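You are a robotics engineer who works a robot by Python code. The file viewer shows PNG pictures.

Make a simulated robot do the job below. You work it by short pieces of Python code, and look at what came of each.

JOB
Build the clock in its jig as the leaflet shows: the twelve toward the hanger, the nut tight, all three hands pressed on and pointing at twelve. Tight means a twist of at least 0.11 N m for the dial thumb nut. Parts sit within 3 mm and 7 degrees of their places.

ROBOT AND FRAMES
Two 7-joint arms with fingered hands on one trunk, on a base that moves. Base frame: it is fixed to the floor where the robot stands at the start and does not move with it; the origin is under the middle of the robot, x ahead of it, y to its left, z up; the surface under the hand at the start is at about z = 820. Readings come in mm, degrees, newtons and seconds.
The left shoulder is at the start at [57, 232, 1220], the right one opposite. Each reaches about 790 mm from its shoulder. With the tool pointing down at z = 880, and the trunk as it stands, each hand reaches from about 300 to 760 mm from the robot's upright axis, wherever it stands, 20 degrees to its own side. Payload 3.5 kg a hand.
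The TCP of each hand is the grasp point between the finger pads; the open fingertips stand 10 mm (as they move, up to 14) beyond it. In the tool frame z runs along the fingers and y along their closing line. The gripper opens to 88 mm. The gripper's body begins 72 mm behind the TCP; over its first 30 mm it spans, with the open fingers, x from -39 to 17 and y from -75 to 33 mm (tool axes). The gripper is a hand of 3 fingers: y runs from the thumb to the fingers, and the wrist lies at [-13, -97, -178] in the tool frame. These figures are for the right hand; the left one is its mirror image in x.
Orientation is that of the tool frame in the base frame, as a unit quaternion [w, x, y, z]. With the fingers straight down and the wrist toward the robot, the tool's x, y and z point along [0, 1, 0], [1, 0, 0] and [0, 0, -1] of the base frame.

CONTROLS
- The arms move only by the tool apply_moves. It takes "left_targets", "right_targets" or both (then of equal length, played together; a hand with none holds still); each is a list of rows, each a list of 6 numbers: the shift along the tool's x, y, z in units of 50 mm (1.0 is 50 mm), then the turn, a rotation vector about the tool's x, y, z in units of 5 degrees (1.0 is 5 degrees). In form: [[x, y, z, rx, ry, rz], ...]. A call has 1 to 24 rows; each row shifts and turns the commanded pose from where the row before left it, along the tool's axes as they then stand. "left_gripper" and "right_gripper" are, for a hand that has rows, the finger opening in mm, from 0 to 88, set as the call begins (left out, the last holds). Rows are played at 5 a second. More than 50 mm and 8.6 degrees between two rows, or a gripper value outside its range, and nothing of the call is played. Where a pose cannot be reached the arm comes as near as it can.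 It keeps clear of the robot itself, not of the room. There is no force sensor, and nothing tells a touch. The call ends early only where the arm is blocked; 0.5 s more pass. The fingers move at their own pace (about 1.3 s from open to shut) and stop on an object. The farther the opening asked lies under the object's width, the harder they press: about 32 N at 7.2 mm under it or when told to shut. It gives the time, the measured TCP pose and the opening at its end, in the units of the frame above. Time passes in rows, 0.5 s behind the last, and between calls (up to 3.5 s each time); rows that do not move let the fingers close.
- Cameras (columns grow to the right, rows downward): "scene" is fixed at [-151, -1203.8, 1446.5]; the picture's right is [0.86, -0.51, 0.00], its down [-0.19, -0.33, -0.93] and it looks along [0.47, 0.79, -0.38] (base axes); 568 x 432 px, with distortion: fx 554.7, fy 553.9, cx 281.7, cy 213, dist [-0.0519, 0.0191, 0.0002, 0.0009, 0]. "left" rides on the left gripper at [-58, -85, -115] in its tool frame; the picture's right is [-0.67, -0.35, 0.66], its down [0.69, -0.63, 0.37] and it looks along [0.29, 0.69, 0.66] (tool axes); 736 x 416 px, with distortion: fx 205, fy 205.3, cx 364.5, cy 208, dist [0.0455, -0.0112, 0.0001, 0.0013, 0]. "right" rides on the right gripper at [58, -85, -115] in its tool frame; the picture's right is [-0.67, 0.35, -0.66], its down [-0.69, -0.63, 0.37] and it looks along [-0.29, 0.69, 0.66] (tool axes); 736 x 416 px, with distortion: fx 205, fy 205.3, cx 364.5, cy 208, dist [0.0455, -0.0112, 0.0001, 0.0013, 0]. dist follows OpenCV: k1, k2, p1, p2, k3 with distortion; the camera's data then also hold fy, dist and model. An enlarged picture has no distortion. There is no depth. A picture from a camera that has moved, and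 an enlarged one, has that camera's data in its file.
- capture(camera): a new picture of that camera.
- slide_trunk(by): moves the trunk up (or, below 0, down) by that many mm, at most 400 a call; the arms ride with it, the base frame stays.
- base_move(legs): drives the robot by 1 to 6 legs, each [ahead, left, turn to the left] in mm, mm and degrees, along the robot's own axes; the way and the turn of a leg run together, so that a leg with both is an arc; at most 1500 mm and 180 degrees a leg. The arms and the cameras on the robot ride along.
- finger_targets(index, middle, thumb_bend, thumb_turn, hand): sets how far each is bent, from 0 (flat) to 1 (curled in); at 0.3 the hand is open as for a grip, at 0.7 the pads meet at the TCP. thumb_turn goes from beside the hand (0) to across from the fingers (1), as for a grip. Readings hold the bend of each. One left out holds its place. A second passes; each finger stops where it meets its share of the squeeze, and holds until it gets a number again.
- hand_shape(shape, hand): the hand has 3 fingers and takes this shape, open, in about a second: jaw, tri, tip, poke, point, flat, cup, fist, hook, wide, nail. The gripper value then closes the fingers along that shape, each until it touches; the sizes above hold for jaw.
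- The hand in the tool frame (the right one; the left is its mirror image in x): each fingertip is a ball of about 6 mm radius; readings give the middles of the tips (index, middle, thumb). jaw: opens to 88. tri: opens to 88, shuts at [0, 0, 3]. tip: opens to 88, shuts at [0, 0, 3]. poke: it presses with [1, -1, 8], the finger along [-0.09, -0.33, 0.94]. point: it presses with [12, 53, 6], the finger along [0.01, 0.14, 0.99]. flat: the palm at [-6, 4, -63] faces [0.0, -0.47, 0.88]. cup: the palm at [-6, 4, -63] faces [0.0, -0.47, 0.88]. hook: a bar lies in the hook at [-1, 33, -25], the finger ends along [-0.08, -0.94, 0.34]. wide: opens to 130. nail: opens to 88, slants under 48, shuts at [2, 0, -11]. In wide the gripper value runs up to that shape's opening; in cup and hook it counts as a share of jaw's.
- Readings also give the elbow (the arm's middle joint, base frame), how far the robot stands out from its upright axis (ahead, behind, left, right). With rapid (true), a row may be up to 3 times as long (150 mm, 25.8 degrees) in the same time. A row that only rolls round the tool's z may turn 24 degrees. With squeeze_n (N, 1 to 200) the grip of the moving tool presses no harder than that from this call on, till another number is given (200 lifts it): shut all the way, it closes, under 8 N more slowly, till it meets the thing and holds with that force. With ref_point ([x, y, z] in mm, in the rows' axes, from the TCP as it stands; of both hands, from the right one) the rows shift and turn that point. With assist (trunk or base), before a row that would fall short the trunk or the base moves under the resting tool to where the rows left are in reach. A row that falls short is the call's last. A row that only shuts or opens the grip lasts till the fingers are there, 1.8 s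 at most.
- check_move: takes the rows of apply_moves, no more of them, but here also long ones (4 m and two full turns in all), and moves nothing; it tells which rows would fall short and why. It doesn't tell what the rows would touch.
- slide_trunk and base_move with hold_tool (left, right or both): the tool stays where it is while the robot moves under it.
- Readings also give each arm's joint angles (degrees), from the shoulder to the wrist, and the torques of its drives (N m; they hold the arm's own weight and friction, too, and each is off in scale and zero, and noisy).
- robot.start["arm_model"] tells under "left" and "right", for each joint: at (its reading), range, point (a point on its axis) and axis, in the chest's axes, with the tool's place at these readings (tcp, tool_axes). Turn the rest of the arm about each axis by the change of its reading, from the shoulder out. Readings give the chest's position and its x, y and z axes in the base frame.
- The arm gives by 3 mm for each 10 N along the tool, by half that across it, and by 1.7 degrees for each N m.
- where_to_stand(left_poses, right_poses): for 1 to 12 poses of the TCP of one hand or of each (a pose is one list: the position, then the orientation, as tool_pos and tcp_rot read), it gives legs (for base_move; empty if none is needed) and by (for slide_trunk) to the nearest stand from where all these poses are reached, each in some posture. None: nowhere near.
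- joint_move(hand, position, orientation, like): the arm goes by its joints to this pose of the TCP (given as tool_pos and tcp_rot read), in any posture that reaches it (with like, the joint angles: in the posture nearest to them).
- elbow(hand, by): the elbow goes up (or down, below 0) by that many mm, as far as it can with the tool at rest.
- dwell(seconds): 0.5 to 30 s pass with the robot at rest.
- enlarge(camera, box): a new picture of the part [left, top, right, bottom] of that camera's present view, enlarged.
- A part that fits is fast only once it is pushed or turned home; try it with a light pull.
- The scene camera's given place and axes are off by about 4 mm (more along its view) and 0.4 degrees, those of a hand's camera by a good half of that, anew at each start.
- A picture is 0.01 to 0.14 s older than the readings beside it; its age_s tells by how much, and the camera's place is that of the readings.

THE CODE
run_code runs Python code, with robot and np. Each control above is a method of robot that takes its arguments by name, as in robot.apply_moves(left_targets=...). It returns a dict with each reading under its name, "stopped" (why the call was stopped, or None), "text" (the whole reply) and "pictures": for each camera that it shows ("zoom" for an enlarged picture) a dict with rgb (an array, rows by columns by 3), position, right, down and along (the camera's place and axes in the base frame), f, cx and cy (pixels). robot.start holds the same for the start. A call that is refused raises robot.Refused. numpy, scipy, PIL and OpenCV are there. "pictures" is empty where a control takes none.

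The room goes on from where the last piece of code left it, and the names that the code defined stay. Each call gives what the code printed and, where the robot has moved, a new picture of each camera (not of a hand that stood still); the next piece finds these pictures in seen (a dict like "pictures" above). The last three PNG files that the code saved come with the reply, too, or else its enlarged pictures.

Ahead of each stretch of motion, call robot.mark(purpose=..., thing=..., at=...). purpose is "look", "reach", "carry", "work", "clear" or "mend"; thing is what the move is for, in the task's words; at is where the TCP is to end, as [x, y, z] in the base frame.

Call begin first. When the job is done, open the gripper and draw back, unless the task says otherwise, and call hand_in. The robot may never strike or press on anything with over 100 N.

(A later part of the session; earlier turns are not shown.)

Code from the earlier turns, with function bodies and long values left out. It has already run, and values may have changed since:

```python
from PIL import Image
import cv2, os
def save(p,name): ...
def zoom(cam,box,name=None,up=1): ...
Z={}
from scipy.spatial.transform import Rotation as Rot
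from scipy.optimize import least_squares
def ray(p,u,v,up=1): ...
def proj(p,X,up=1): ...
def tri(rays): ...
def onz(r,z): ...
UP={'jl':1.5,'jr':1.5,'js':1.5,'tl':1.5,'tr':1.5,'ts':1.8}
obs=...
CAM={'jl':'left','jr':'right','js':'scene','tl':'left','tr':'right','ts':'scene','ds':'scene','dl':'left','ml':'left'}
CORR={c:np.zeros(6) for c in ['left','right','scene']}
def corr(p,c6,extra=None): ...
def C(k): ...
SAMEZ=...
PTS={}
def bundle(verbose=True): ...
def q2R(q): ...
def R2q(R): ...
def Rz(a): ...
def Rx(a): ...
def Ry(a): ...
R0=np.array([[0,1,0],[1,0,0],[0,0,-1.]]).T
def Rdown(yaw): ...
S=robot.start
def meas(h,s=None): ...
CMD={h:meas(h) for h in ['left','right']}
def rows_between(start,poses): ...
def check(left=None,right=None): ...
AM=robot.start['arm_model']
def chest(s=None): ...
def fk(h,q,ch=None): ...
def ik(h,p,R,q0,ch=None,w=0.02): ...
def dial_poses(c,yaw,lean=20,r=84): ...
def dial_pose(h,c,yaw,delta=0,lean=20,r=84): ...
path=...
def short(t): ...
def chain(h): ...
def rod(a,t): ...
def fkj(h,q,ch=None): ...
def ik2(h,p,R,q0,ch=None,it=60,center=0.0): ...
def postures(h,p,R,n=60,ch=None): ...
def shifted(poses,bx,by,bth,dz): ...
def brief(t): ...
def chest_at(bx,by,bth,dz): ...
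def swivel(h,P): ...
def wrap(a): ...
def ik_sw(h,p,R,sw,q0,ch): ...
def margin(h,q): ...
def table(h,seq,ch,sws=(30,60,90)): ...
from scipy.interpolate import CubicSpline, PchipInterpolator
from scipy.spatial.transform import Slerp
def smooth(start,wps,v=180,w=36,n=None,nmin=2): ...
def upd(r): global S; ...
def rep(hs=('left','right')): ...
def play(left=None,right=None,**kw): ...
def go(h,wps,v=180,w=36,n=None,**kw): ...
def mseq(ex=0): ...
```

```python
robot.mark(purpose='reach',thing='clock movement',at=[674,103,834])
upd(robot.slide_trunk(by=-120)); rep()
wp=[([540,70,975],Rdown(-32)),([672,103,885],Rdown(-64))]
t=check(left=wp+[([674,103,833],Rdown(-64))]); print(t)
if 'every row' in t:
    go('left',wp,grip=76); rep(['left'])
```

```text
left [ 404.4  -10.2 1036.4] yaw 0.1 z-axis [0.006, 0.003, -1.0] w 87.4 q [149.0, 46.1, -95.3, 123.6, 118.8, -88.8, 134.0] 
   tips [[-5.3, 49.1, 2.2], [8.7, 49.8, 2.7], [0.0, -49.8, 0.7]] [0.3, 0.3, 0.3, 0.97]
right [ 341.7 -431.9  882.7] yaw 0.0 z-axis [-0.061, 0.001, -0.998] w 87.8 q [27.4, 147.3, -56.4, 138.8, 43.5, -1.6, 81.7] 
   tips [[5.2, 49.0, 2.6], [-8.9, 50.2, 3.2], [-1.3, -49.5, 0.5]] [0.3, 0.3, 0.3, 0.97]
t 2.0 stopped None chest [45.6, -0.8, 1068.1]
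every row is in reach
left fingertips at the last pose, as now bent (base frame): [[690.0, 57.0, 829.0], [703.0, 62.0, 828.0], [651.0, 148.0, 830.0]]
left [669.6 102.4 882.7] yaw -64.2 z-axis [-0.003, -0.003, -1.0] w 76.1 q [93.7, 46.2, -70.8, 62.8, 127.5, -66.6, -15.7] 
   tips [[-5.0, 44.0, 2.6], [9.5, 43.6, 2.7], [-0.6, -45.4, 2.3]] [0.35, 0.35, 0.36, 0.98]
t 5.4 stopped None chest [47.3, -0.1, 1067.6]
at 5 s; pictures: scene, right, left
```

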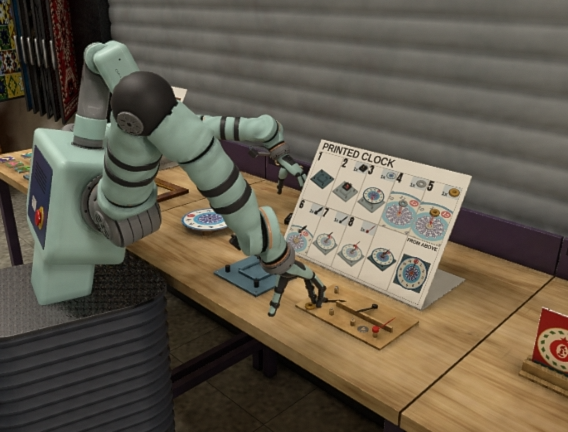

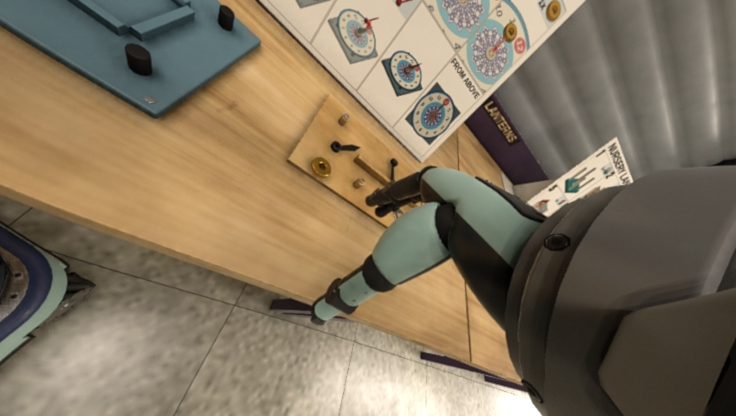

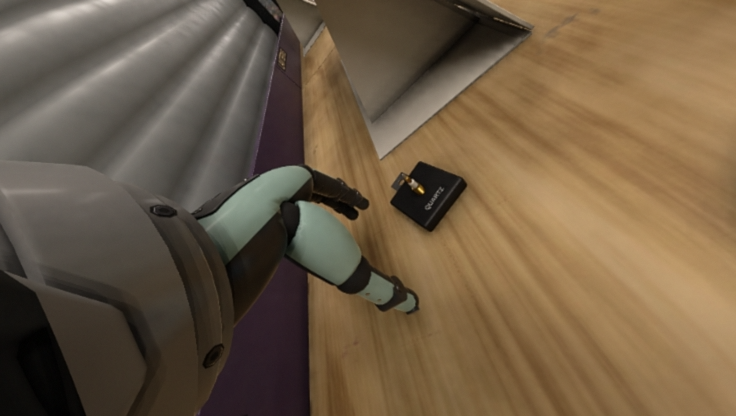

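```python
def Zm(key,cam,box,name=None,up=1.6):
    Z[key]=zoom(cam,box,name,up); UP[key]=up; CAM[key]=cam; return Z[key]
Zm('m2','left',[375,150,485,240],'z1.png')
Zm('t2','right',[275,90,400,215],'z2.png')
Zm('j2','right',[100,0,270,125],'z3.png')
print(Z['m2']['position'],Z['m2']['f'])
```

```text
[580.7 152.9 996.8] 952.1
at 5 s; pictures: z1.png, z2.png, z3.png
```

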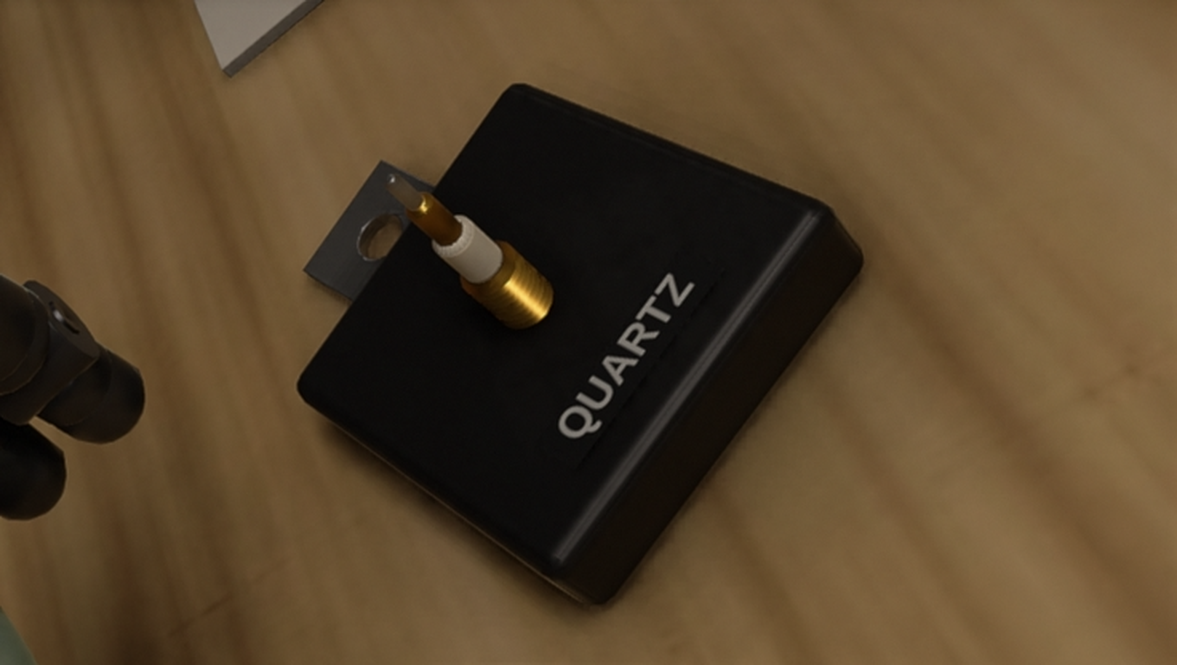

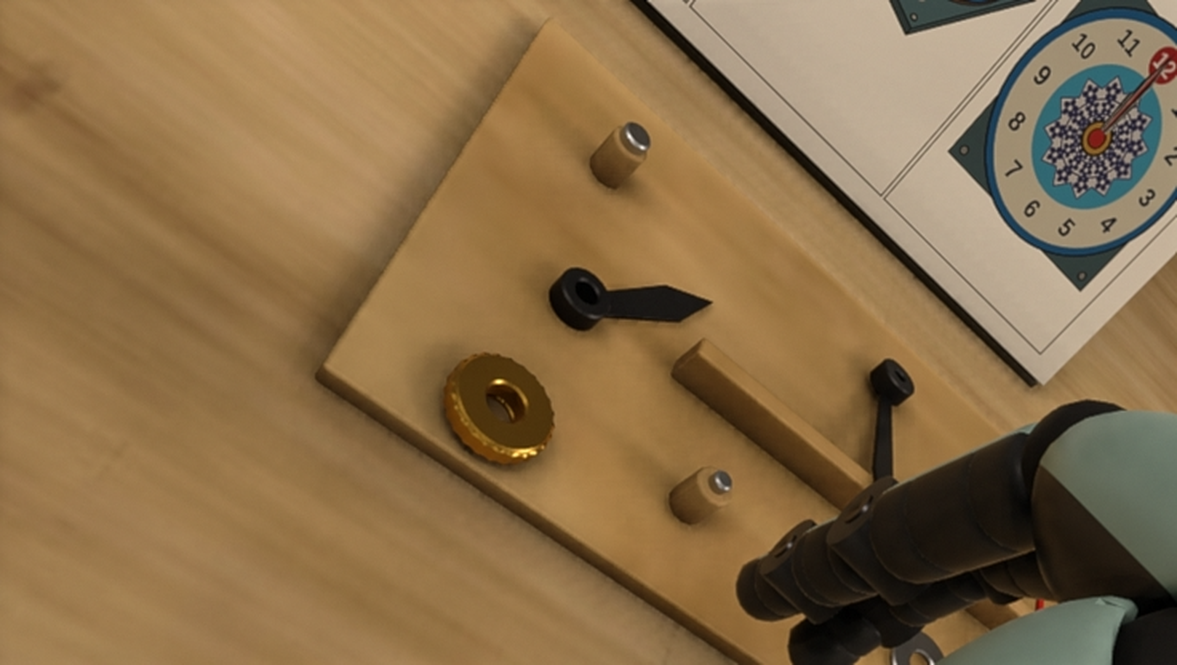

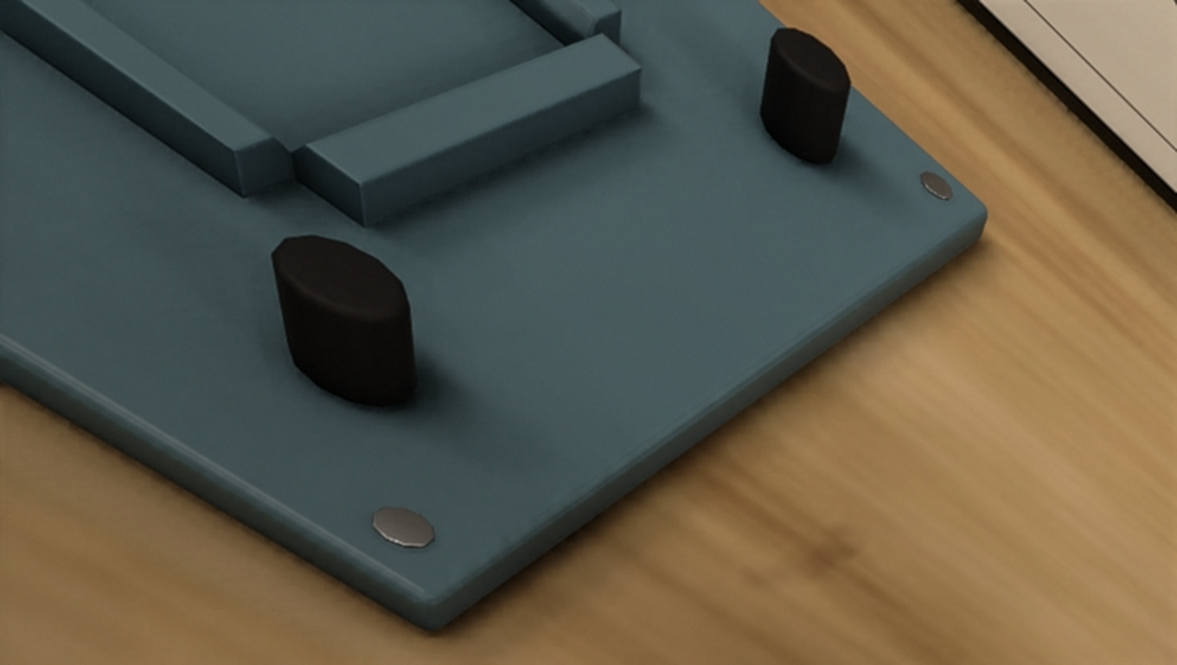

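```python
obs['peg1']['t2']=(636,136); obs['peg2']['t2']=(722,481); obs['nut']['t2']=(508,400); obs['hourhub']['t2']=(588,291); obs['hourtip']['t2']=(712,302); obs['minhub']['t2']=(899,378)
obs['screwNR']['j2']=(403,526); obs['screwFR']['j2']=(936,185); obs['postNR']['j2']=(340,276); obs['postFR']['j2']=(810,58)
obs['pintip']={'ml':(459,315),'m2':(393,179)}
obs['hanghole']={'ml':(643,226),'m2':(381,236)}
obs['hangc1']={'ml':(632,183),'m2':(305,268)}
obs['hangc2']={'ml':(694,207),'m2':(382,161)}
obs['Q']={'ml':(484,406),'m2':(576,422)}
obs['Zl']={'ml':(535,432),'m2':(678,290)}
bundle(False)
for n in ['pintip','hanghole','hangc1','hangc2','Q','Zl','screwNR','screwFR','screwFL','screwNL','postNR','postFR','postFL','postNL','nut','dialc']: print(n,PTS[n],tri([ray(C(k),*uv,UP[k]) for k,uv in obs[n].items()])[1])
def draw(key,polys,name,cols=None,crop=None,sc=1):
    p=C(key); up=UP[key]*sc; im=np.array(Image.fromarray(p['rgb']).resize((int(p['rgb'].shape[1]*up),int(p['rgb'].shape[0]*up)),Image.LANCZOS))
    for i,P in enumerate(polys):
        uv=np.atleast_2d(proj(p,P,up)); col=(cols[i] if cols else (0,255,0))
        if len(uv)==1: cv2.circle(im,tuple(np.round(uv[0]*16).astype(int)),40,col,1,cv2.LINE_AA,4)
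        else: cv2.polylines(im,[np.round(uv*16).astype(np.int32)],False,col,1,cv2.LINE_AA,4)
    if crop: im=im[crop[1]:crop[3],crop[0]:crop[2]]
    if name: Image.fromarray(im).save(name)
    return im
def circ(c,r,R=None,n=48):
    t=np.linspace(0,2*np.pi,n+1); P=np.stack([r*np.cos(t),r*np.sin(t),0*t],1)
    return np.array(c)+(P if R is None else P@R.T)
def sq(c,a,yaw): return np.array(c)+np.array([[a,a,0],[a,-a,0],[-a,-a,0],[-a,a,0],[a,a,0]])@Rz(yaw).T
pt=PTS['pintip']; print('hanger dir',np.degrees(np.arctan2(*(PTS['hanghole']-pt)[1::-1])),np.degrees(np.arctan2(*(PTS['hangc1']-PTS['hangc2'])[1::-1]))-90)
zt=PTS['Q'][2]
polys=[sq([pt[0],pt[1],zt],28,-64),sq([pt[0],pt[1],zt-16],28,-64),circ([pt[0],pt[1],zt],4),circ([pt[0],pt[1],zt+11],4),circ([pt[0],pt[1],zt+20],2.8),circ([pt[0],pt[1],zt+28],1.8),[pt]]
draw('m2',polys,'z1.png'); draw('ml',polys,'z2.png');
```

```text
{'left': array([-1.02,  3.24,  0.09, -0.05,  0.38, -0.31]), 'right': array([-1.1 ,  3.19, -2.35, -0.1 ,  0.27, -0.48]), 'scene': array([ 0.95, -2.43,  5.3 ,  0.03,  0.13, -0.35])} 78.39220636981898
pintip [622.7   83.46 915.02] [1.82 1.82]
hanghole [646.97  50.37 869.49] [0.01 0.01]
hangc1 [659.07  47.68 867.23] [0.79 0.79]
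hangc2 [646.65  37.54 866.14] [1.66 1.66]
Q [620.05  96.24 894.27] [0.19 0.19]
Zl [610.28  87.61 892.75] [1.85 1.85]
screwNR [ 348.64 -264.69  827.54] [0.35 0.35 0.19 0.05]
screwFR [ 478.18 -232.54  827.41] [0.13 0.23 0.18 0.2 ]
screwFL [ 445.65 -103.27  827.42] [0.09 0.09]
screwNL [ 316.63 -135.61  827.36] [0.14 0.32 0.2 ]
postNR [ 360.95 -244.1   842.21] [0.2  0.33 0.34 0.17]
postFR [ 457.61 -220.05  842.09] [0.26 0.13 0.48 0.23]
postFL [ 433.3  -123.71  842.12] [0.41 0.11 0.34]
postNL [ 337.03 -147.45  842.08] [0.16 0.26 0.3 ]
nut [ 417.22 -376.02  833.17] [0.25 0.43 0.32 0.37]
dialc [419.04 138.85 840.3 ] [0.12 0.12]
hanger dir -53.73772257618655 -50.74985283119599
at 5 s; pictures: z1.png, z2.png
```

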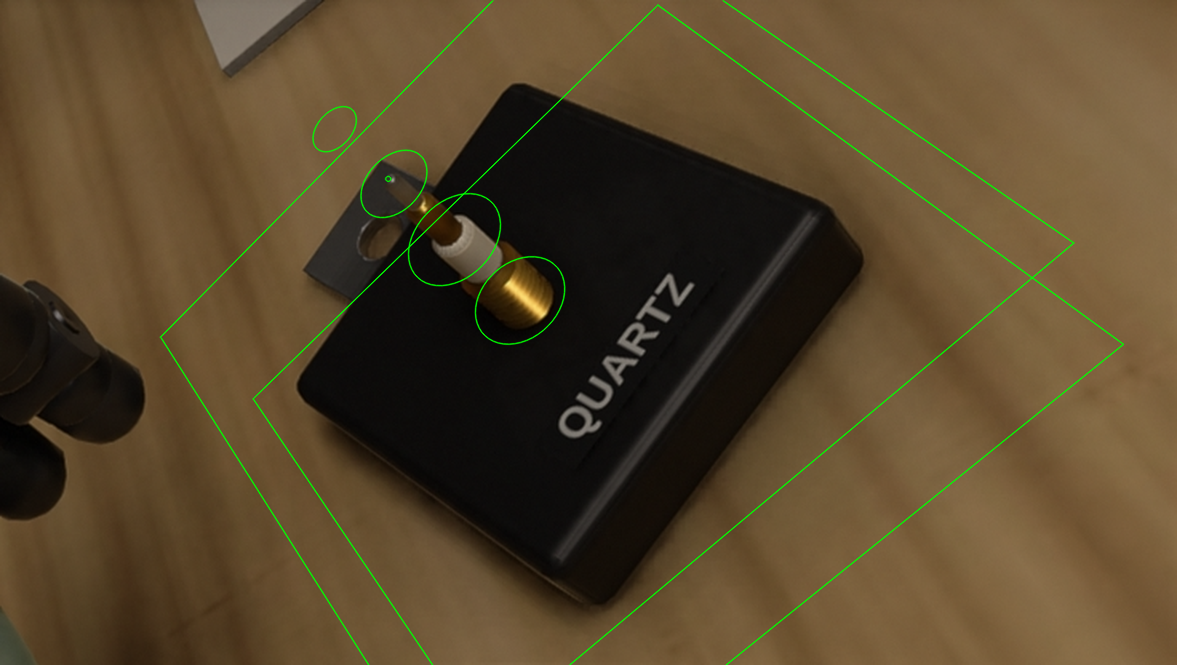

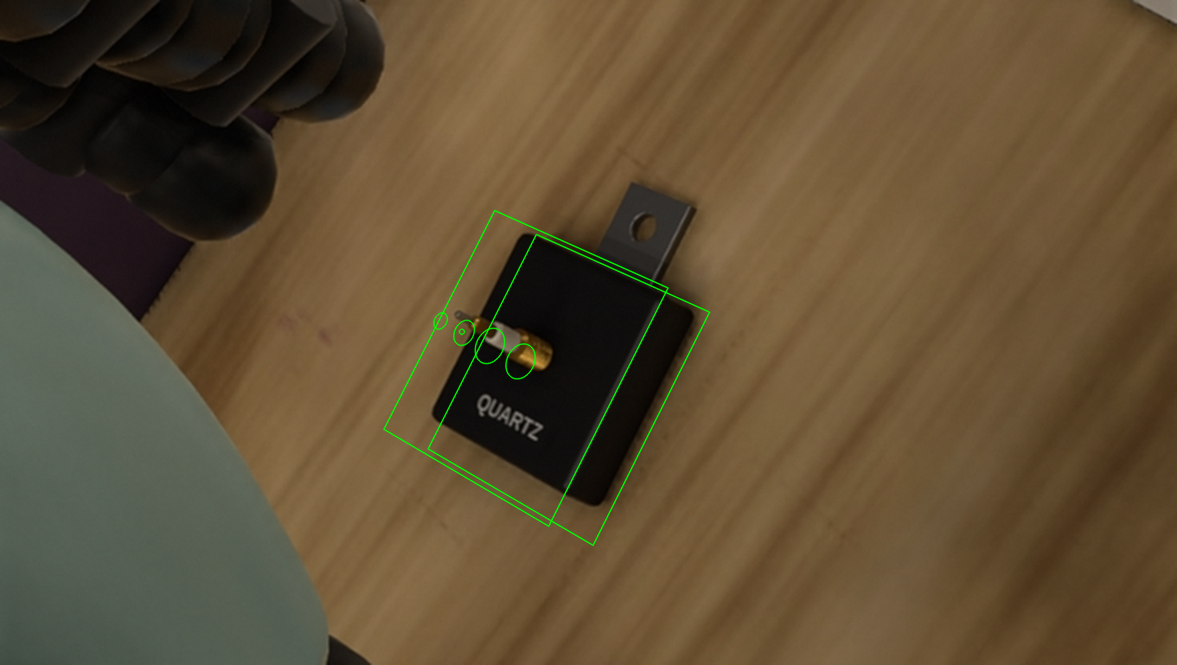

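```python
for k,pts in (('ml',[(524,233),(432,414),(568,488),(661,295),(540,357)]),('m2',[(296,388),(555,568),(828,206),(517,82),(524,302)])):
    print(k,Z[k]['position'],Z[k]['f'],Z[k]['cx'],Z[k]['cy'],Z[k]['along'])
    for uv in pts: print('   ',onz(ray(Z[k],*uv,1.6),836))
print(onz(ray(seen['left'],428,196),836), onz(ray(robot.start['pictures']['left'],383,225),836))
print(seen['left']['position'],seen['left']['along'],seen['left']['right'])
print(tri([ray(robot.start['pictures']['left'],382,224),ray(seen['left'],420,191)]))
Zm('ms','scene',[245,165,340,237],'z1.png',1.8)
```

```text
ml [ 320.5  -69.6 1268.3] 1425.5 226.1 90.3 [ 0.69  0.29 -0.66]
    [706.51  88.94 836.  ]
    [683.7  136.96 836.  ]
    [636.85 113.51 836.  ]
    [660.49  66.68 836.  ]
    [672.6 102.6 836. ]
m2 [580.7 152.9 996.8] 952.1 68.5 267.9 [ 0.56 -0.5  -0.66]
    [680.53  37.49 836.  ]
    [646.98  76.73 836.  ]
    [606.79  43.56 836.  ]
    [639.7    3.94 836.  ]
    [644.64  39.25 836.  ]
[638.52  47.99 836.  ] [671.95  92.89 836.  ]
[580.7 152.9 996.8] [ 0.56 -0.5  -0.66] [-0.76  0.02 -0.65]
(array([627.89,  74.16, 889.43]), array([4.15, 4.15]))
at 5 s; pictures: z1.png
```

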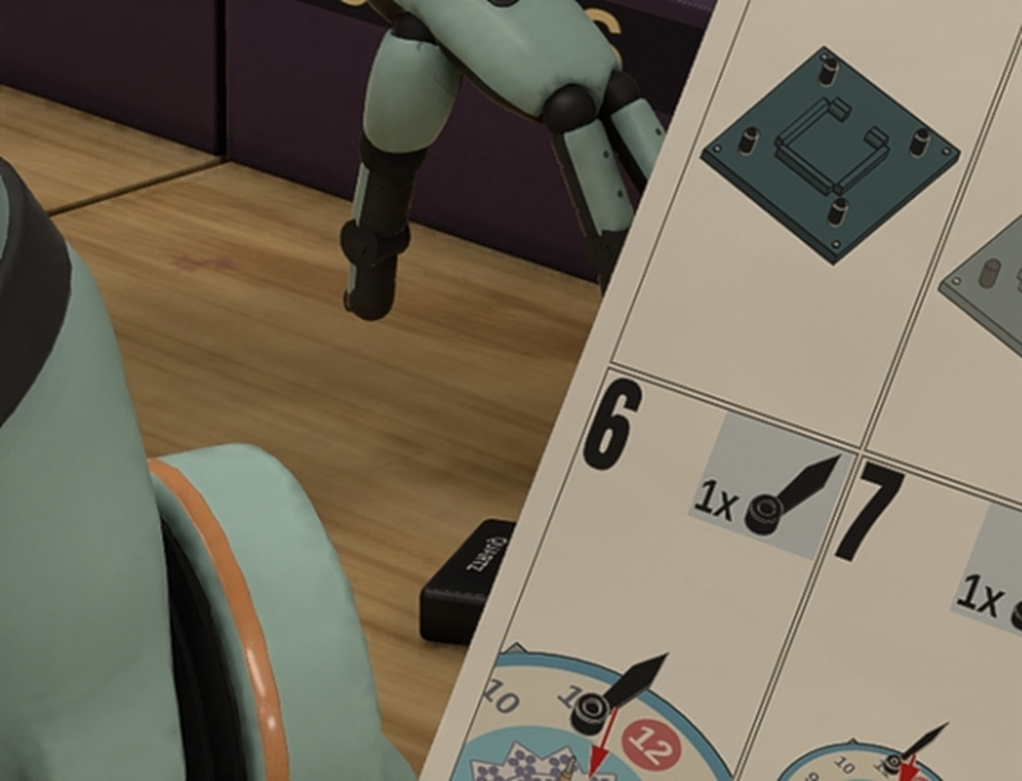

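```python
print('before shaft',onz(ray(Z['hs'],463,305,1.8),836),'before bottom',onz(ray(Z['hs'],385,358,1.8),820),onz(ray(Z['hs'],455,380,1.8),820))
print('now',[onz(ray(Z['ms'],*uv,1.8),836) for uv in [(421,595),(486,520),(488,552)]],onz(ray(Z['ms'],422,638,1.8),820))
print('leaflet base corner m2',onz(ray(Z['m2'],228,76,1.6),820))
l0=robot.start['pictures']['left']
print('leaflet base corner start',onz(ray(l0,419,186),820), 'now',onz(ray(seen['left'],381,159),820),'front now',onz(ray(seen['left'],532,33),820),'front start',onz(ray(l0,481,219),820))
a=Image.fromarray(l0['rgb'][150:280,330:500]).resize((1020,780),Image.LANCZOS); a.save('z1.png')
Image.fromarray(Z['hs']['rgb'][120:260,180:320]).resize((840,840),Image.LANCZOS).save('z2.png')
```

```text
before shaft [658.27  92.61 836.  ] before bottom [633.42 100.23 820.  ] [643.15  72.88 820.  ]
now [array([591.48,  28.31, 836.  ]), array([633.29,  63.74, 836.  ]), array([621.95,  44.3 , 836.  ])] [596.16  35.53 820.  ]
leaflet base corner m2 [698.82 -45.54 820.  ]
leaflet base corner start [697.26 -49.65 820.  ] now [697.76 -47.26 820.  ] front now [516.15 -91.11 820.  ] front start [519.68 -92.29 820.  ]
at 5 s; pictures: z1.png, z2.png
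```

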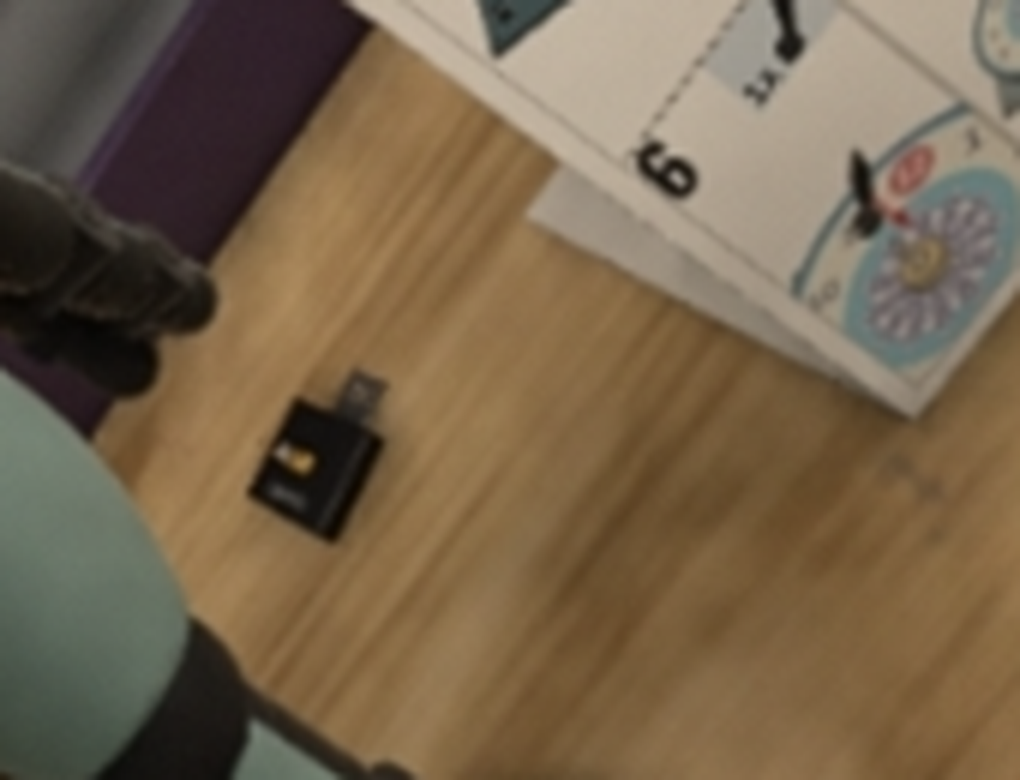

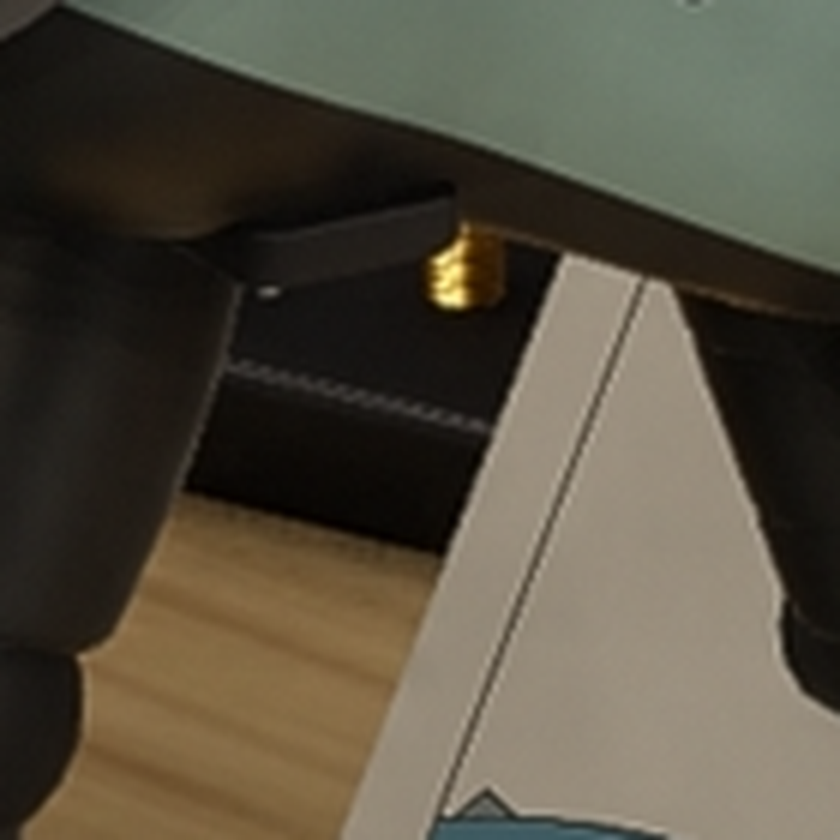

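```python
for n in ['pintip','hanghole','hangc1','hangc2','Q','Zl']: obs.pop(n); PTS.pop(n)
for c in CORR: CORR[c]=np.zeros(6)
bundle(False)
for n in ['screwNR','screwFR','screwFL','screwNL','postNR','postFR','postFL','postNL','nut','dialc']: print(n,PTS[n],tri([ray(C(k),*uv,UP[k]) for k,uv in obs[n].items()])[1])
c=onz(ray(C('m2'),524,302,1.6),836); print(c)
def movmodel(c,yaw,a=27.5):
    c=np.array(c); up=np.array([0,0,1.])
    return [sq(c,a,yaw),sq(c-16*up,a,yaw),circ(c,4),circ(c+11*up,4),circ(c+19*up,2.8),circ(c+26*up,1.8),[c+32*up]]
draw('m2',movmodel(c,-50),'z1.png'); draw('ms',movmodel(c,-50),'z2.png');
```

```text
{'left': array([-0.54,  0.63,  0.47,  0.2 ,  0.01, -0.15]), 'right': array([ 0.25,  1.3 ,  0.34, -0.21,  0.33, -0.35]), 'scene': array([ 1.9 , -1.39,  3.85,  0.09,  0.28, -0.28])} 21.401108407805975
screwNR [ 352.79 -265.05  826.76] [0.37 0.34 0.19 0.07]
screwFR [ 482.71 -233.29  826.68] [0.34 0.28 0.22 0.13]
screwFL [ 450.59 -103.63  826.68] [0.01 0.01]
screwNL [ 321.09 -135.7   826.64] [0.13 0.37 0.27]
postNR [ 365.1  -244.56  841.58] [0.17 0.28 0.32 0.18]
postFR [ 462.02 -220.79  841.48] [0.14 0.18 0.47 0.28]
postFL [ 438.02 -124.18  841.53] [0.33 0.09 0.28]
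postNL [ 341.43 -147.71  841.49] [0.16 0.21 0.26]
nut [ 421.25 -376.85  832.21] [0.25 0.42 0.31 0.41]
dialc [424.7  139.72 839.74] [0.12 0.12]
[645.27  38.73 836.  ]
at 5 s; pictures: z1.png, z2.png
```

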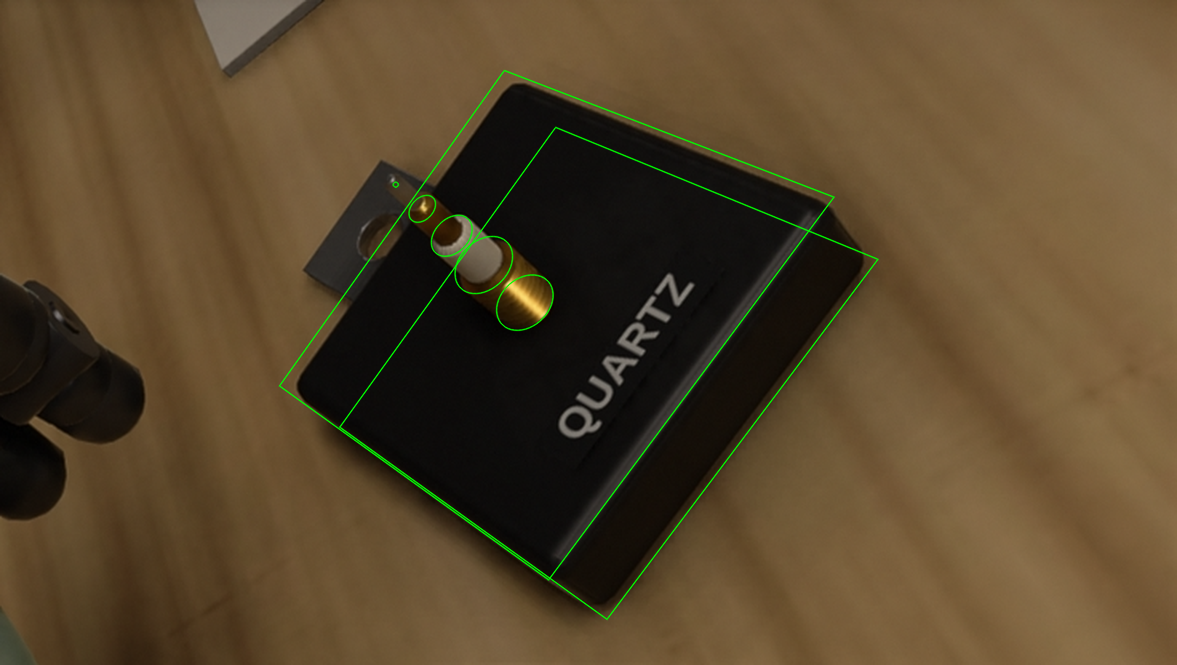

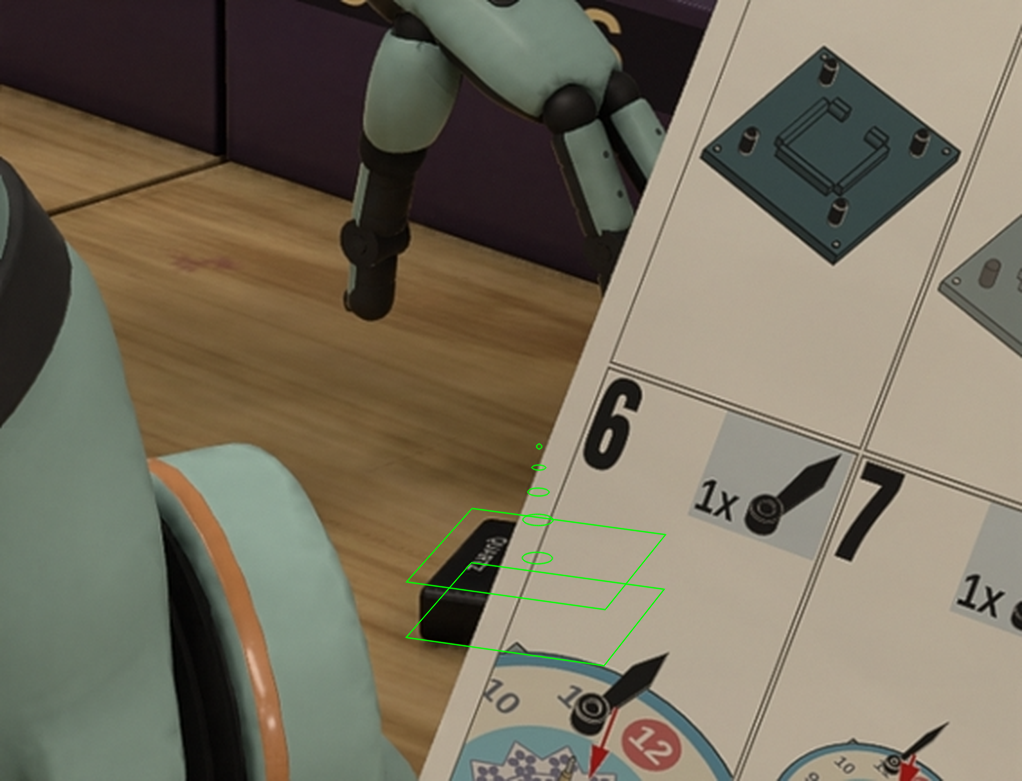

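```python
def tips(h,s=None):
    s=s or S; p,R=meas(h,s); return np.array([p+R@np.array(t) for t in s[h+'_fingertips']])
def ball(key,c,r=6):
    p=C(key); n=np.array(c)-p['position']; n/=np.linalg.norm(n); a=np.cross(n,[0.1,0.2,1]); a/=np.linalg.norm(a)
    return circ(c,r,np.stack([a,np.cross(n,a),n],1))
Zm('fl1','left',[330,175,400,235]); Zm('fl2','left',[375,275,435,325])
T=tips('left')
a=draw('fl1',[ball('fl1',t) for t in T[:2]],'z1.png'); b=draw('fl2',[ball('fl2',T[2])],'z2.png')
Zm('fs','scene',[255,255,350,327],None,1.8)
TR=tips('right')
draw('fs',[ball('fs',t) for t in TR],'z3.png');
print(proj(C('ms'),T,1.8))
```

```text
[[618.12 352.11]
 [644.52 336.91]
 [351.87 283.37]]
at 5 s; pictures: z1.png, z2.png, z3.png
```

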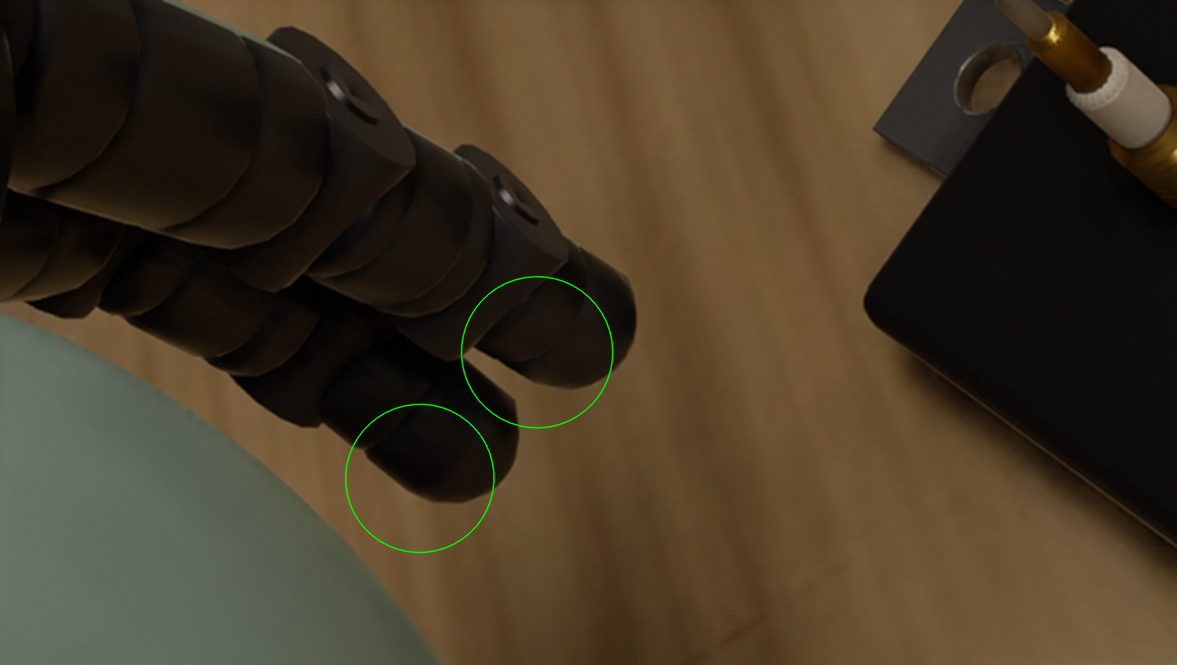

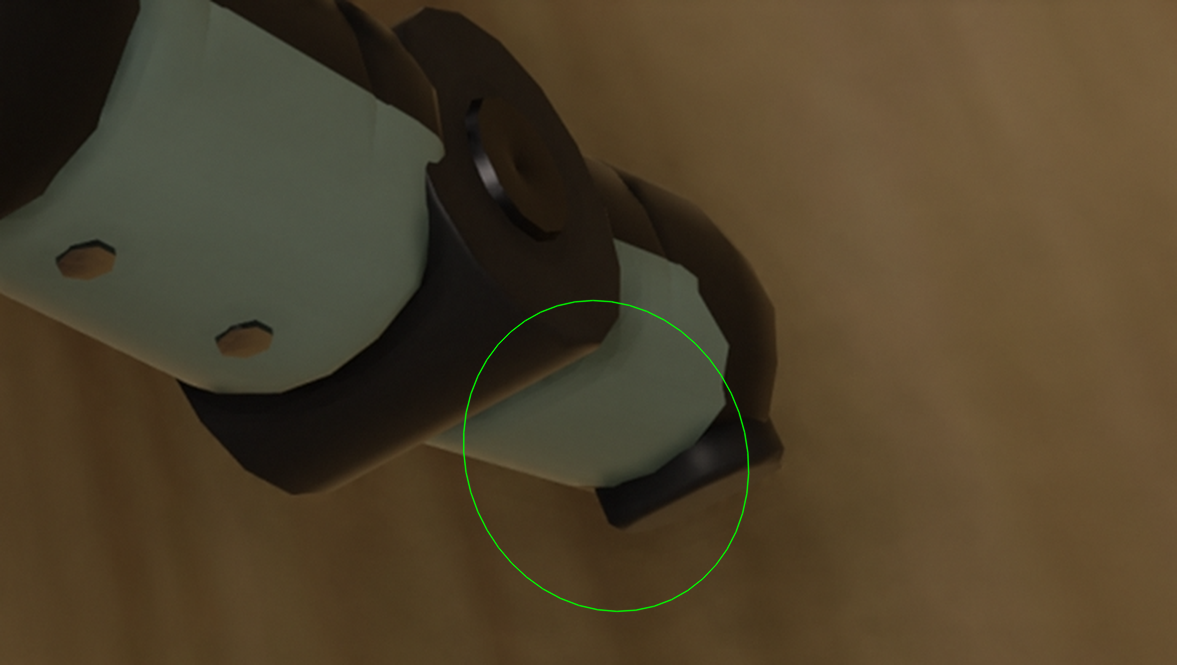

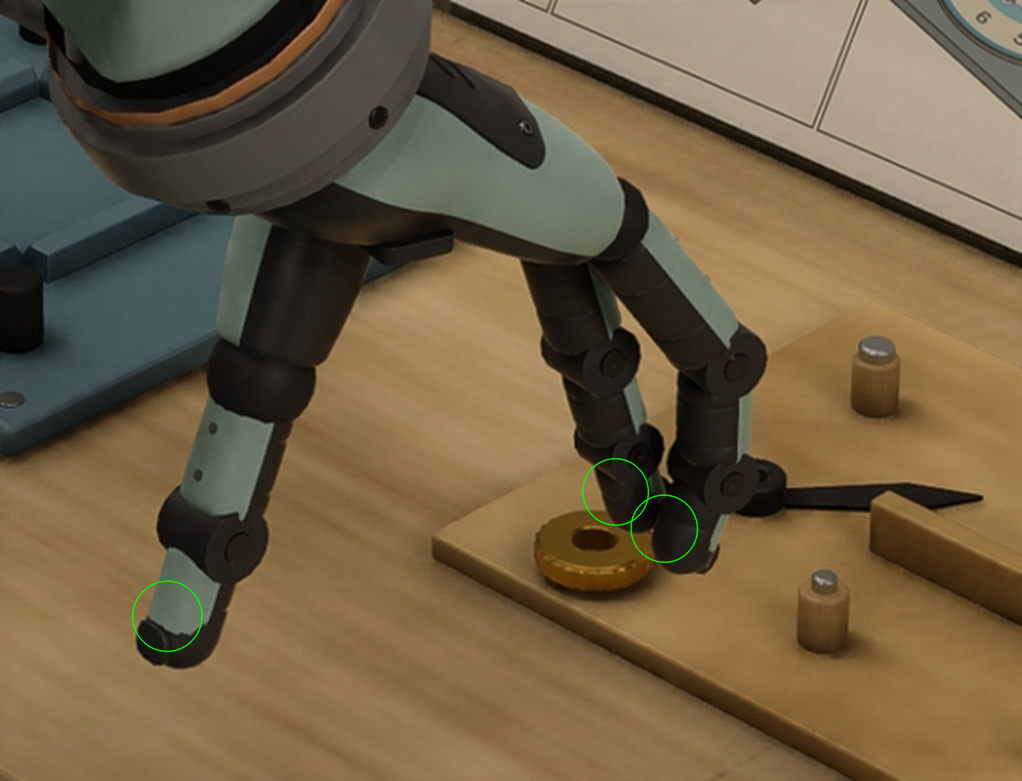

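```python
Zm('fr1','right',[345,175,415,235]); Zm('fr2','right',[298,280,358,330])
a=draw('fr1',[ball('fr1',t) for t in TR[:2]],'z1.png'); b=draw('fr2',[ball('fr2',TR[2])],'z2.png')
draw('hs',[ball('hs',t) for t in tips('right',robot.start)],'z3.png');
print(proj(C('fr1'),TR,1.6),proj(C('fr2'),TR,1.6),proj(C('hs'),tips('right',robot.start),1.8),proj(C('fs'),TR,1.8))
```

```text
[[ 462.12  274.1 ]
 [ 572.9   385.85]
 [ -63.81 1489.61]] [[ 1137.34 -1084.92]
 [ 1273.36  -947.72]
 [  491.62   407.48]] [[637.3  544.83]
 [681.43 571.6 ]
 [230.12 653.75]] [[615.06 491.42]
 [663.76 528.19]
 [166.86 615.75]]
at 5 s; pictures: z1.png, z2.png, z3.png
```

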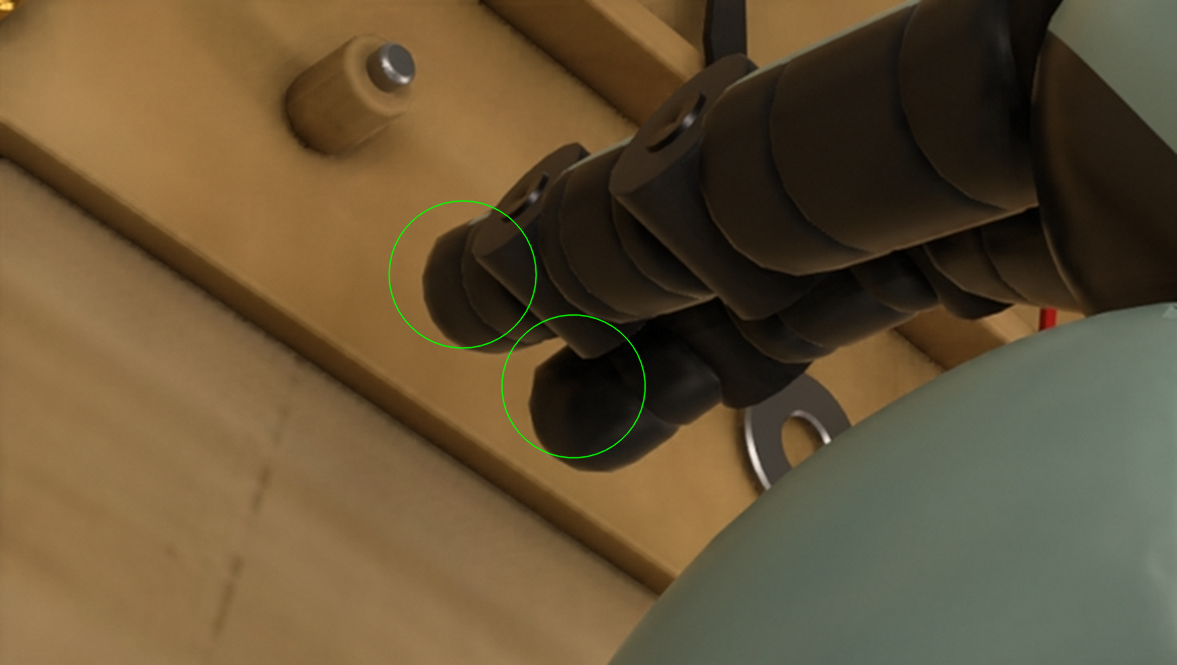

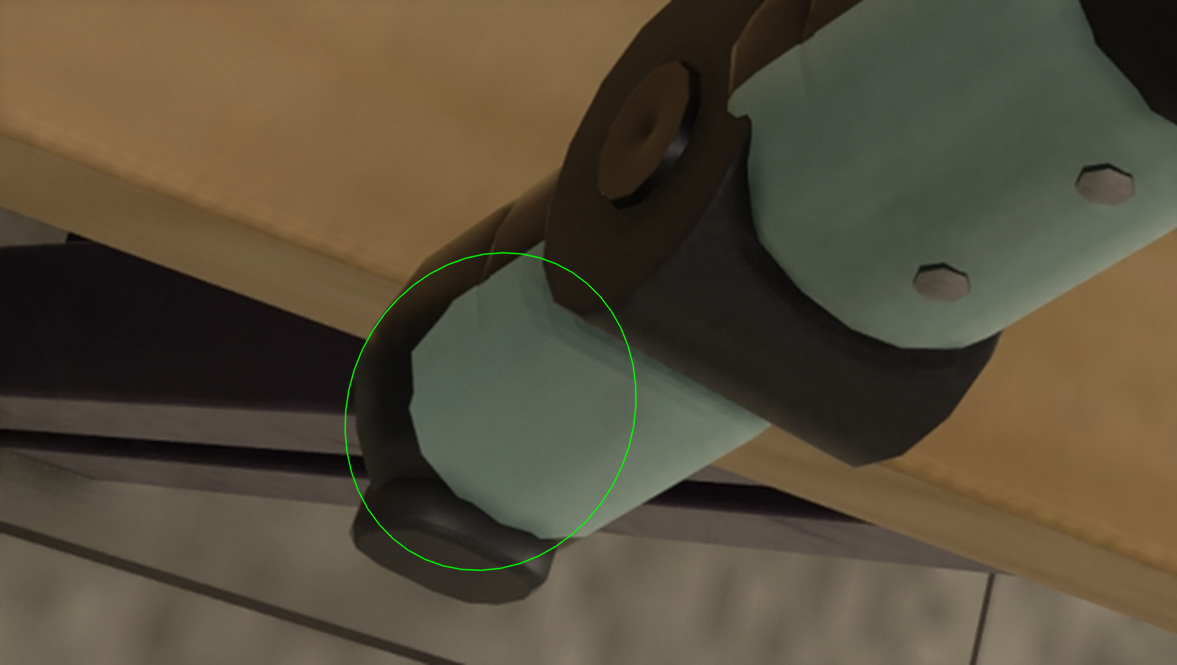

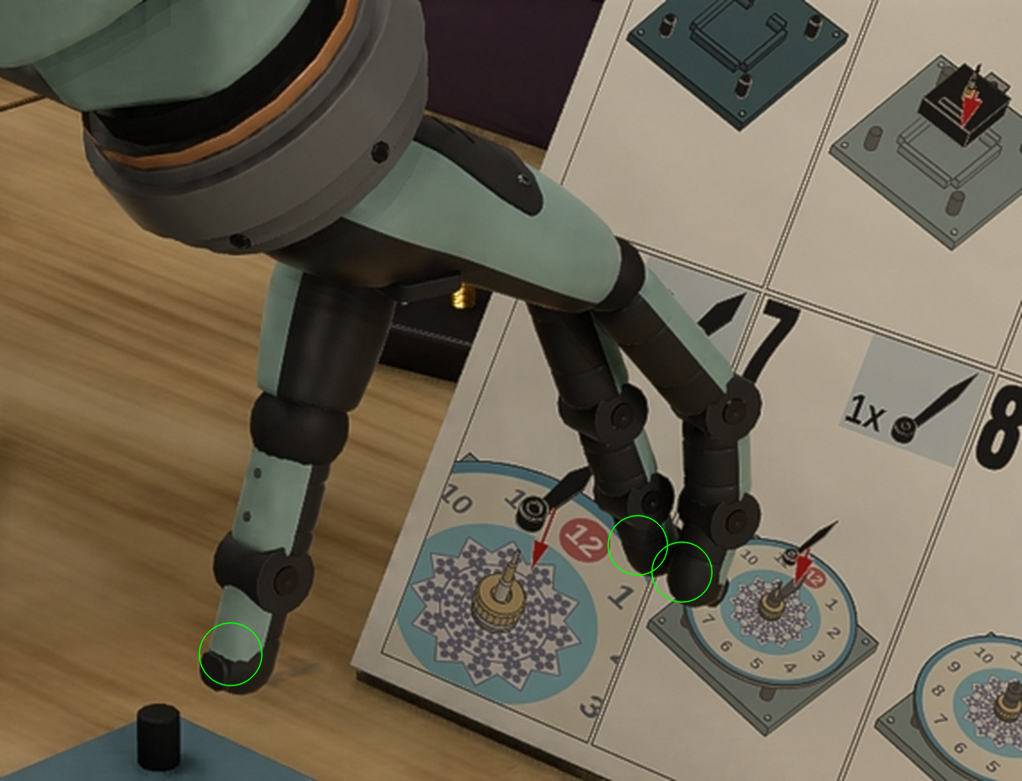

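```python
ST={k:robot.start for k in ['jl','jr','js','tl','tr','ts','ds','dl','ml','hs','hr']}
for k in Z:
    if k not in ST: ST[k]=S
def Zm(key,cam,box,name=None,up=1.6):
    Z[key]=zoom(cam,box,name,up); UP[key]=up; CAM[key]=cam; ST[key]=S; return Z[key]
def pid(k,h): return (h,)+tuple(ST[k][h+'_tool_pos'])
PE={}
def applype(k,h,e,X=None):
    p,_=meas(h,ST[k]); dR=Rot.from_rotvec(np.radians(e[3:])).as_matrix()
    return p,dR
def camk(k,cc,pe):
    q=corr(Z[k],cc[CAM[k]])
    if CAM[k]!='scene':
        e=pe.get(pid(k,CAM[k]))
        if e is not None:
            p,dR=applype(k,CAM[k],e); q['position']=p+e[:3]+dR@(q['position']-p)
            for a in ('right','down','along'): q[a]=dR@q[a]
    return q
def C(k): return camk(k,CORR,PE)
# (picture, hand, finger, uv, sigma mm)
TIPOBS=[('fl1','left',0,(562,312),.4),('fl1','left',1,(445,428),.4),('fl2','left',2,(635,358),.7),
 ('fr1','right',0,(496,280),.4),('fr1','right',1,(601,400),.4),('fr2','right',2,(502,398),.7),
 ('fs','right',0,(632,499),.7),('fs','right',1,(686,541),.6),('fs','right',2,(181,633),.6),('ms','left',2,(371,298),.7),
 ('hs','right',0,(650,547),.7),('hs','right',1,(697,576),.6),('hs','right',2,(242,661),.6)]
obs['mQ']={'m2':(576,422),'ms':(476,566)}; obs['mZ']={'m2':(678,290),'ms':(500,542)}
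obs['mQ'],obs['mZ']={'m2':(576,422),'ms':(500,542)},{'m2':(678,290),'ms':(476,566)}
SAMEZ.append(['mQ','mZ'])
def bundle(show=()):
    names=[n for n in obs if len(obs[n])>1]
    X0=np.array([tri([ray(C(k),*uv,UP[k]) for k,uv in obs[n].items()])[0] for n in names])
    cams=['left','right','scene']; keys={k for n in names for k in obs[n]}|{t[0] for t in TIPOBS}
    pids=sorted({pid(k,CAM[k]) for k in keys if CAM[k]!='scene'}|{pid(t[0],t[1]) for t in TIPOBS}); npz=18+6*len(pids)
    byk={k:[(i,obs[n][k]) for i,n in enumerate(names) if k in obs[n]] for k in keys}
    def res(x):
        cc={c:x[6*i:6*i+6] for i,c in enumerate(cams)}; pe={p:x[18+6*i:24+6*i] for i,p in enumerate(pids)}; X=x[npz:].reshape(-1,3)
        P={k:camk(k,cc,pe) for k in keys}; out=[]
        for k,l in byk.items():
            if not l: continue
            Xs=X[[i for i,_ in l]]; d=np.linalg.norm(Xs-P[k]['position'],axis=1)
            out.append(((np.atleast_2d(proj(P[k],Xs,UP[k]))-np.array([uv for _,uv in l]))/np.hypot(1.5,0.2*P[k]['f']*UP[k]/d)[:,None]).ravel())
        for k,h,i,uv,sg in TIPOBS:
            e=pe[pid(k,h)]; p,dR=applype(k,h,e); Xt=p+e[:3]+dR@(tips(h,ST[k])[i]-p); d=np.linalg.norm(Xt-P[k]['position'])
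            out.append((proj(P[k],Xt,UP[k])-uv)/(sg*P[k]['f']*UP[k]/d))
        for g in SAMEZ:
            z=np.array([X[names.index(n),2] for n in g]); out.append((z-z.mean())/0.2)
        for c in cams: out.append(cc[c]/(np.array([4,4,6,.4,.4,.4]) if c=='scene' else np.array([2.3,2.3,3,.25,.25,.25])))
        for p in pids: out.append(pe[p]/np.array([.5,.5,.5,.1,.1,.1]))
        return np.concatenate(out)
    s=least_squares(res,np.r_[np.concatenate([CORR[c] for c in cams]),np.concatenate([PE.get(p,np.zeros(6)) for p in pids]),X0.ravel()],loss='soft_l1',f_scale=2,max_nfev=15)
    for i,c in enumerate(cams): CORR[c]=s.x[6*i:6*i+6]
    for i,p in enumerate(pids): PE[p]=s.x[18+6*i:24+6*i]
    for n,X in zip(names,s.x[npz:].reshape(-1,3)):
        PTS[n]=X
        if n in show: print(n,X,tri([ray(C(k),*uv,UP[k]) for k,uv in obs[n].items()])[1])
    print(CORR,'cost',s.cost,'n',len(s.fun)-len(s.x))
    for p in pids: print('  ',p,PE[p])
bundle(['screwNR','screwFR','screwFL','screwNL','postNR','postFR','postFL','postNL','nut','dialc','mQ','mZ'])
```

```text
screwFR [ 480.12 -229.44  828.76] [0.22 0.13 0.29 0.16]
screwFL [447.88 -99.87 828.79] [0.09 0.09]
screwNL [ 318.58 -132.22  828.77] [0.16 0.3  0.15]
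screwNR [ 350.55 -261.63  828.77] [0.2  0.22 0.08 0.02]
postFR [ 459.49 -217.08  843.59] [0.29 0.07 0.42 0.07]
postFL [ 435.4  -120.54  843.65] [0.46 0.18 0.33]
postNL [ 338.95 -144.3   843.62] [0.26 0.26 0.38]
postNR [ 362.81 -241.18  843.61] [0.19 0.35 0.42 0.11]
nut [ 419.08 -373.07  833.51] [0.24 0.28 0.24 0.33]
dialc [421.18 142.28 843.48] [0.12 0.12]
mQ [642.76  62.27 836.55] [0.29 0.29]
mZ [627.23  49.86 836.63] [0.03 0.03]
{'left': array([-1.98,  3.54, -1.77,  0.05, -0.11, -0.12]), 'right': array([-0.75,  1.1 , -1.58,  0.04, -0.06, -0.21]), 'scene': array([ 3.3 ,  0.82,  7.39,  0.29,  0.05, -0.15])} cost 32.23848604852439 n 122
   ('left', 406.3, -10.5, 1153.8) [ 0.22 -0.13  0.12 -0.01 -0.04 -0.01]
   ('left', 669.6, 102.4, 882.7) [-0.2  -0.03 -0.39  0.01  0.01 -0.02]
   ('right', 335.9, -431.3, 1023.8) [-0.1  -0.33  0.37 -0.08 -0.02 -0.05]
   ('right', 343.6, -430.4, 882.2) [ 0.02  0.53 -0.08  0.07 -0.05  0.05]
at 5 s; pictures: none, as the robot has not moved
```

```python
c=onz(ray(C('m2'),524,302,1.6),836.5); print(c)
E=[onz(ray(C('m2'),*uv,1.6),836.2) for uv in [(305,372),(508,90),(310,406),(540,570),(535,88),(815,201)]]
print([np.degrees(np.arctan2(*(E[i+1]-E[i])[1::-1])) for i in (0,2,4)])
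MC=c; MY=-50.0
robot.mark(purpose='reach',thing='clock movement',at=[c[0],c[1],836.5])
go('left',[([c[0]+3,c[1]+7,874],Rdown(MY-1.5)),([c[0],c[1],856],Rdown(MY)),([c[0],c[1],838],Rdown(MY))],v=110); rep(['left'])
Zm('m3','left',[335,165,465,325],None)
draw('m3',movmodel(c,MY,27)+[ball('m3',t) for t in tips('left')],'z1.png');
```

```text
[646.63  42.43 836.5 ]
[np.float64(-140.34519742105465), np.float64(130.27992525646704), np.float64(129.53027498290265)]
left [648.1  42.5 836. ] yaw -50.0 z-axis [-0.004, -0.001, -1.0] w 76.1 q [96.8, 43.5, -83.6, 74.6, 105.6, -48.5, 14.4] 
   tips [[-5.0, 44.0, 2.6], [9.5, 43.6, 2.7], [-0.6, -45.4, 2.3]] [0.35, 0.35, 0.36, 0.98]
t 7.0 stopped None chest [47.4, -0.2, 1067.5]
at 7 s; pictures: scene, left, z1.png
```

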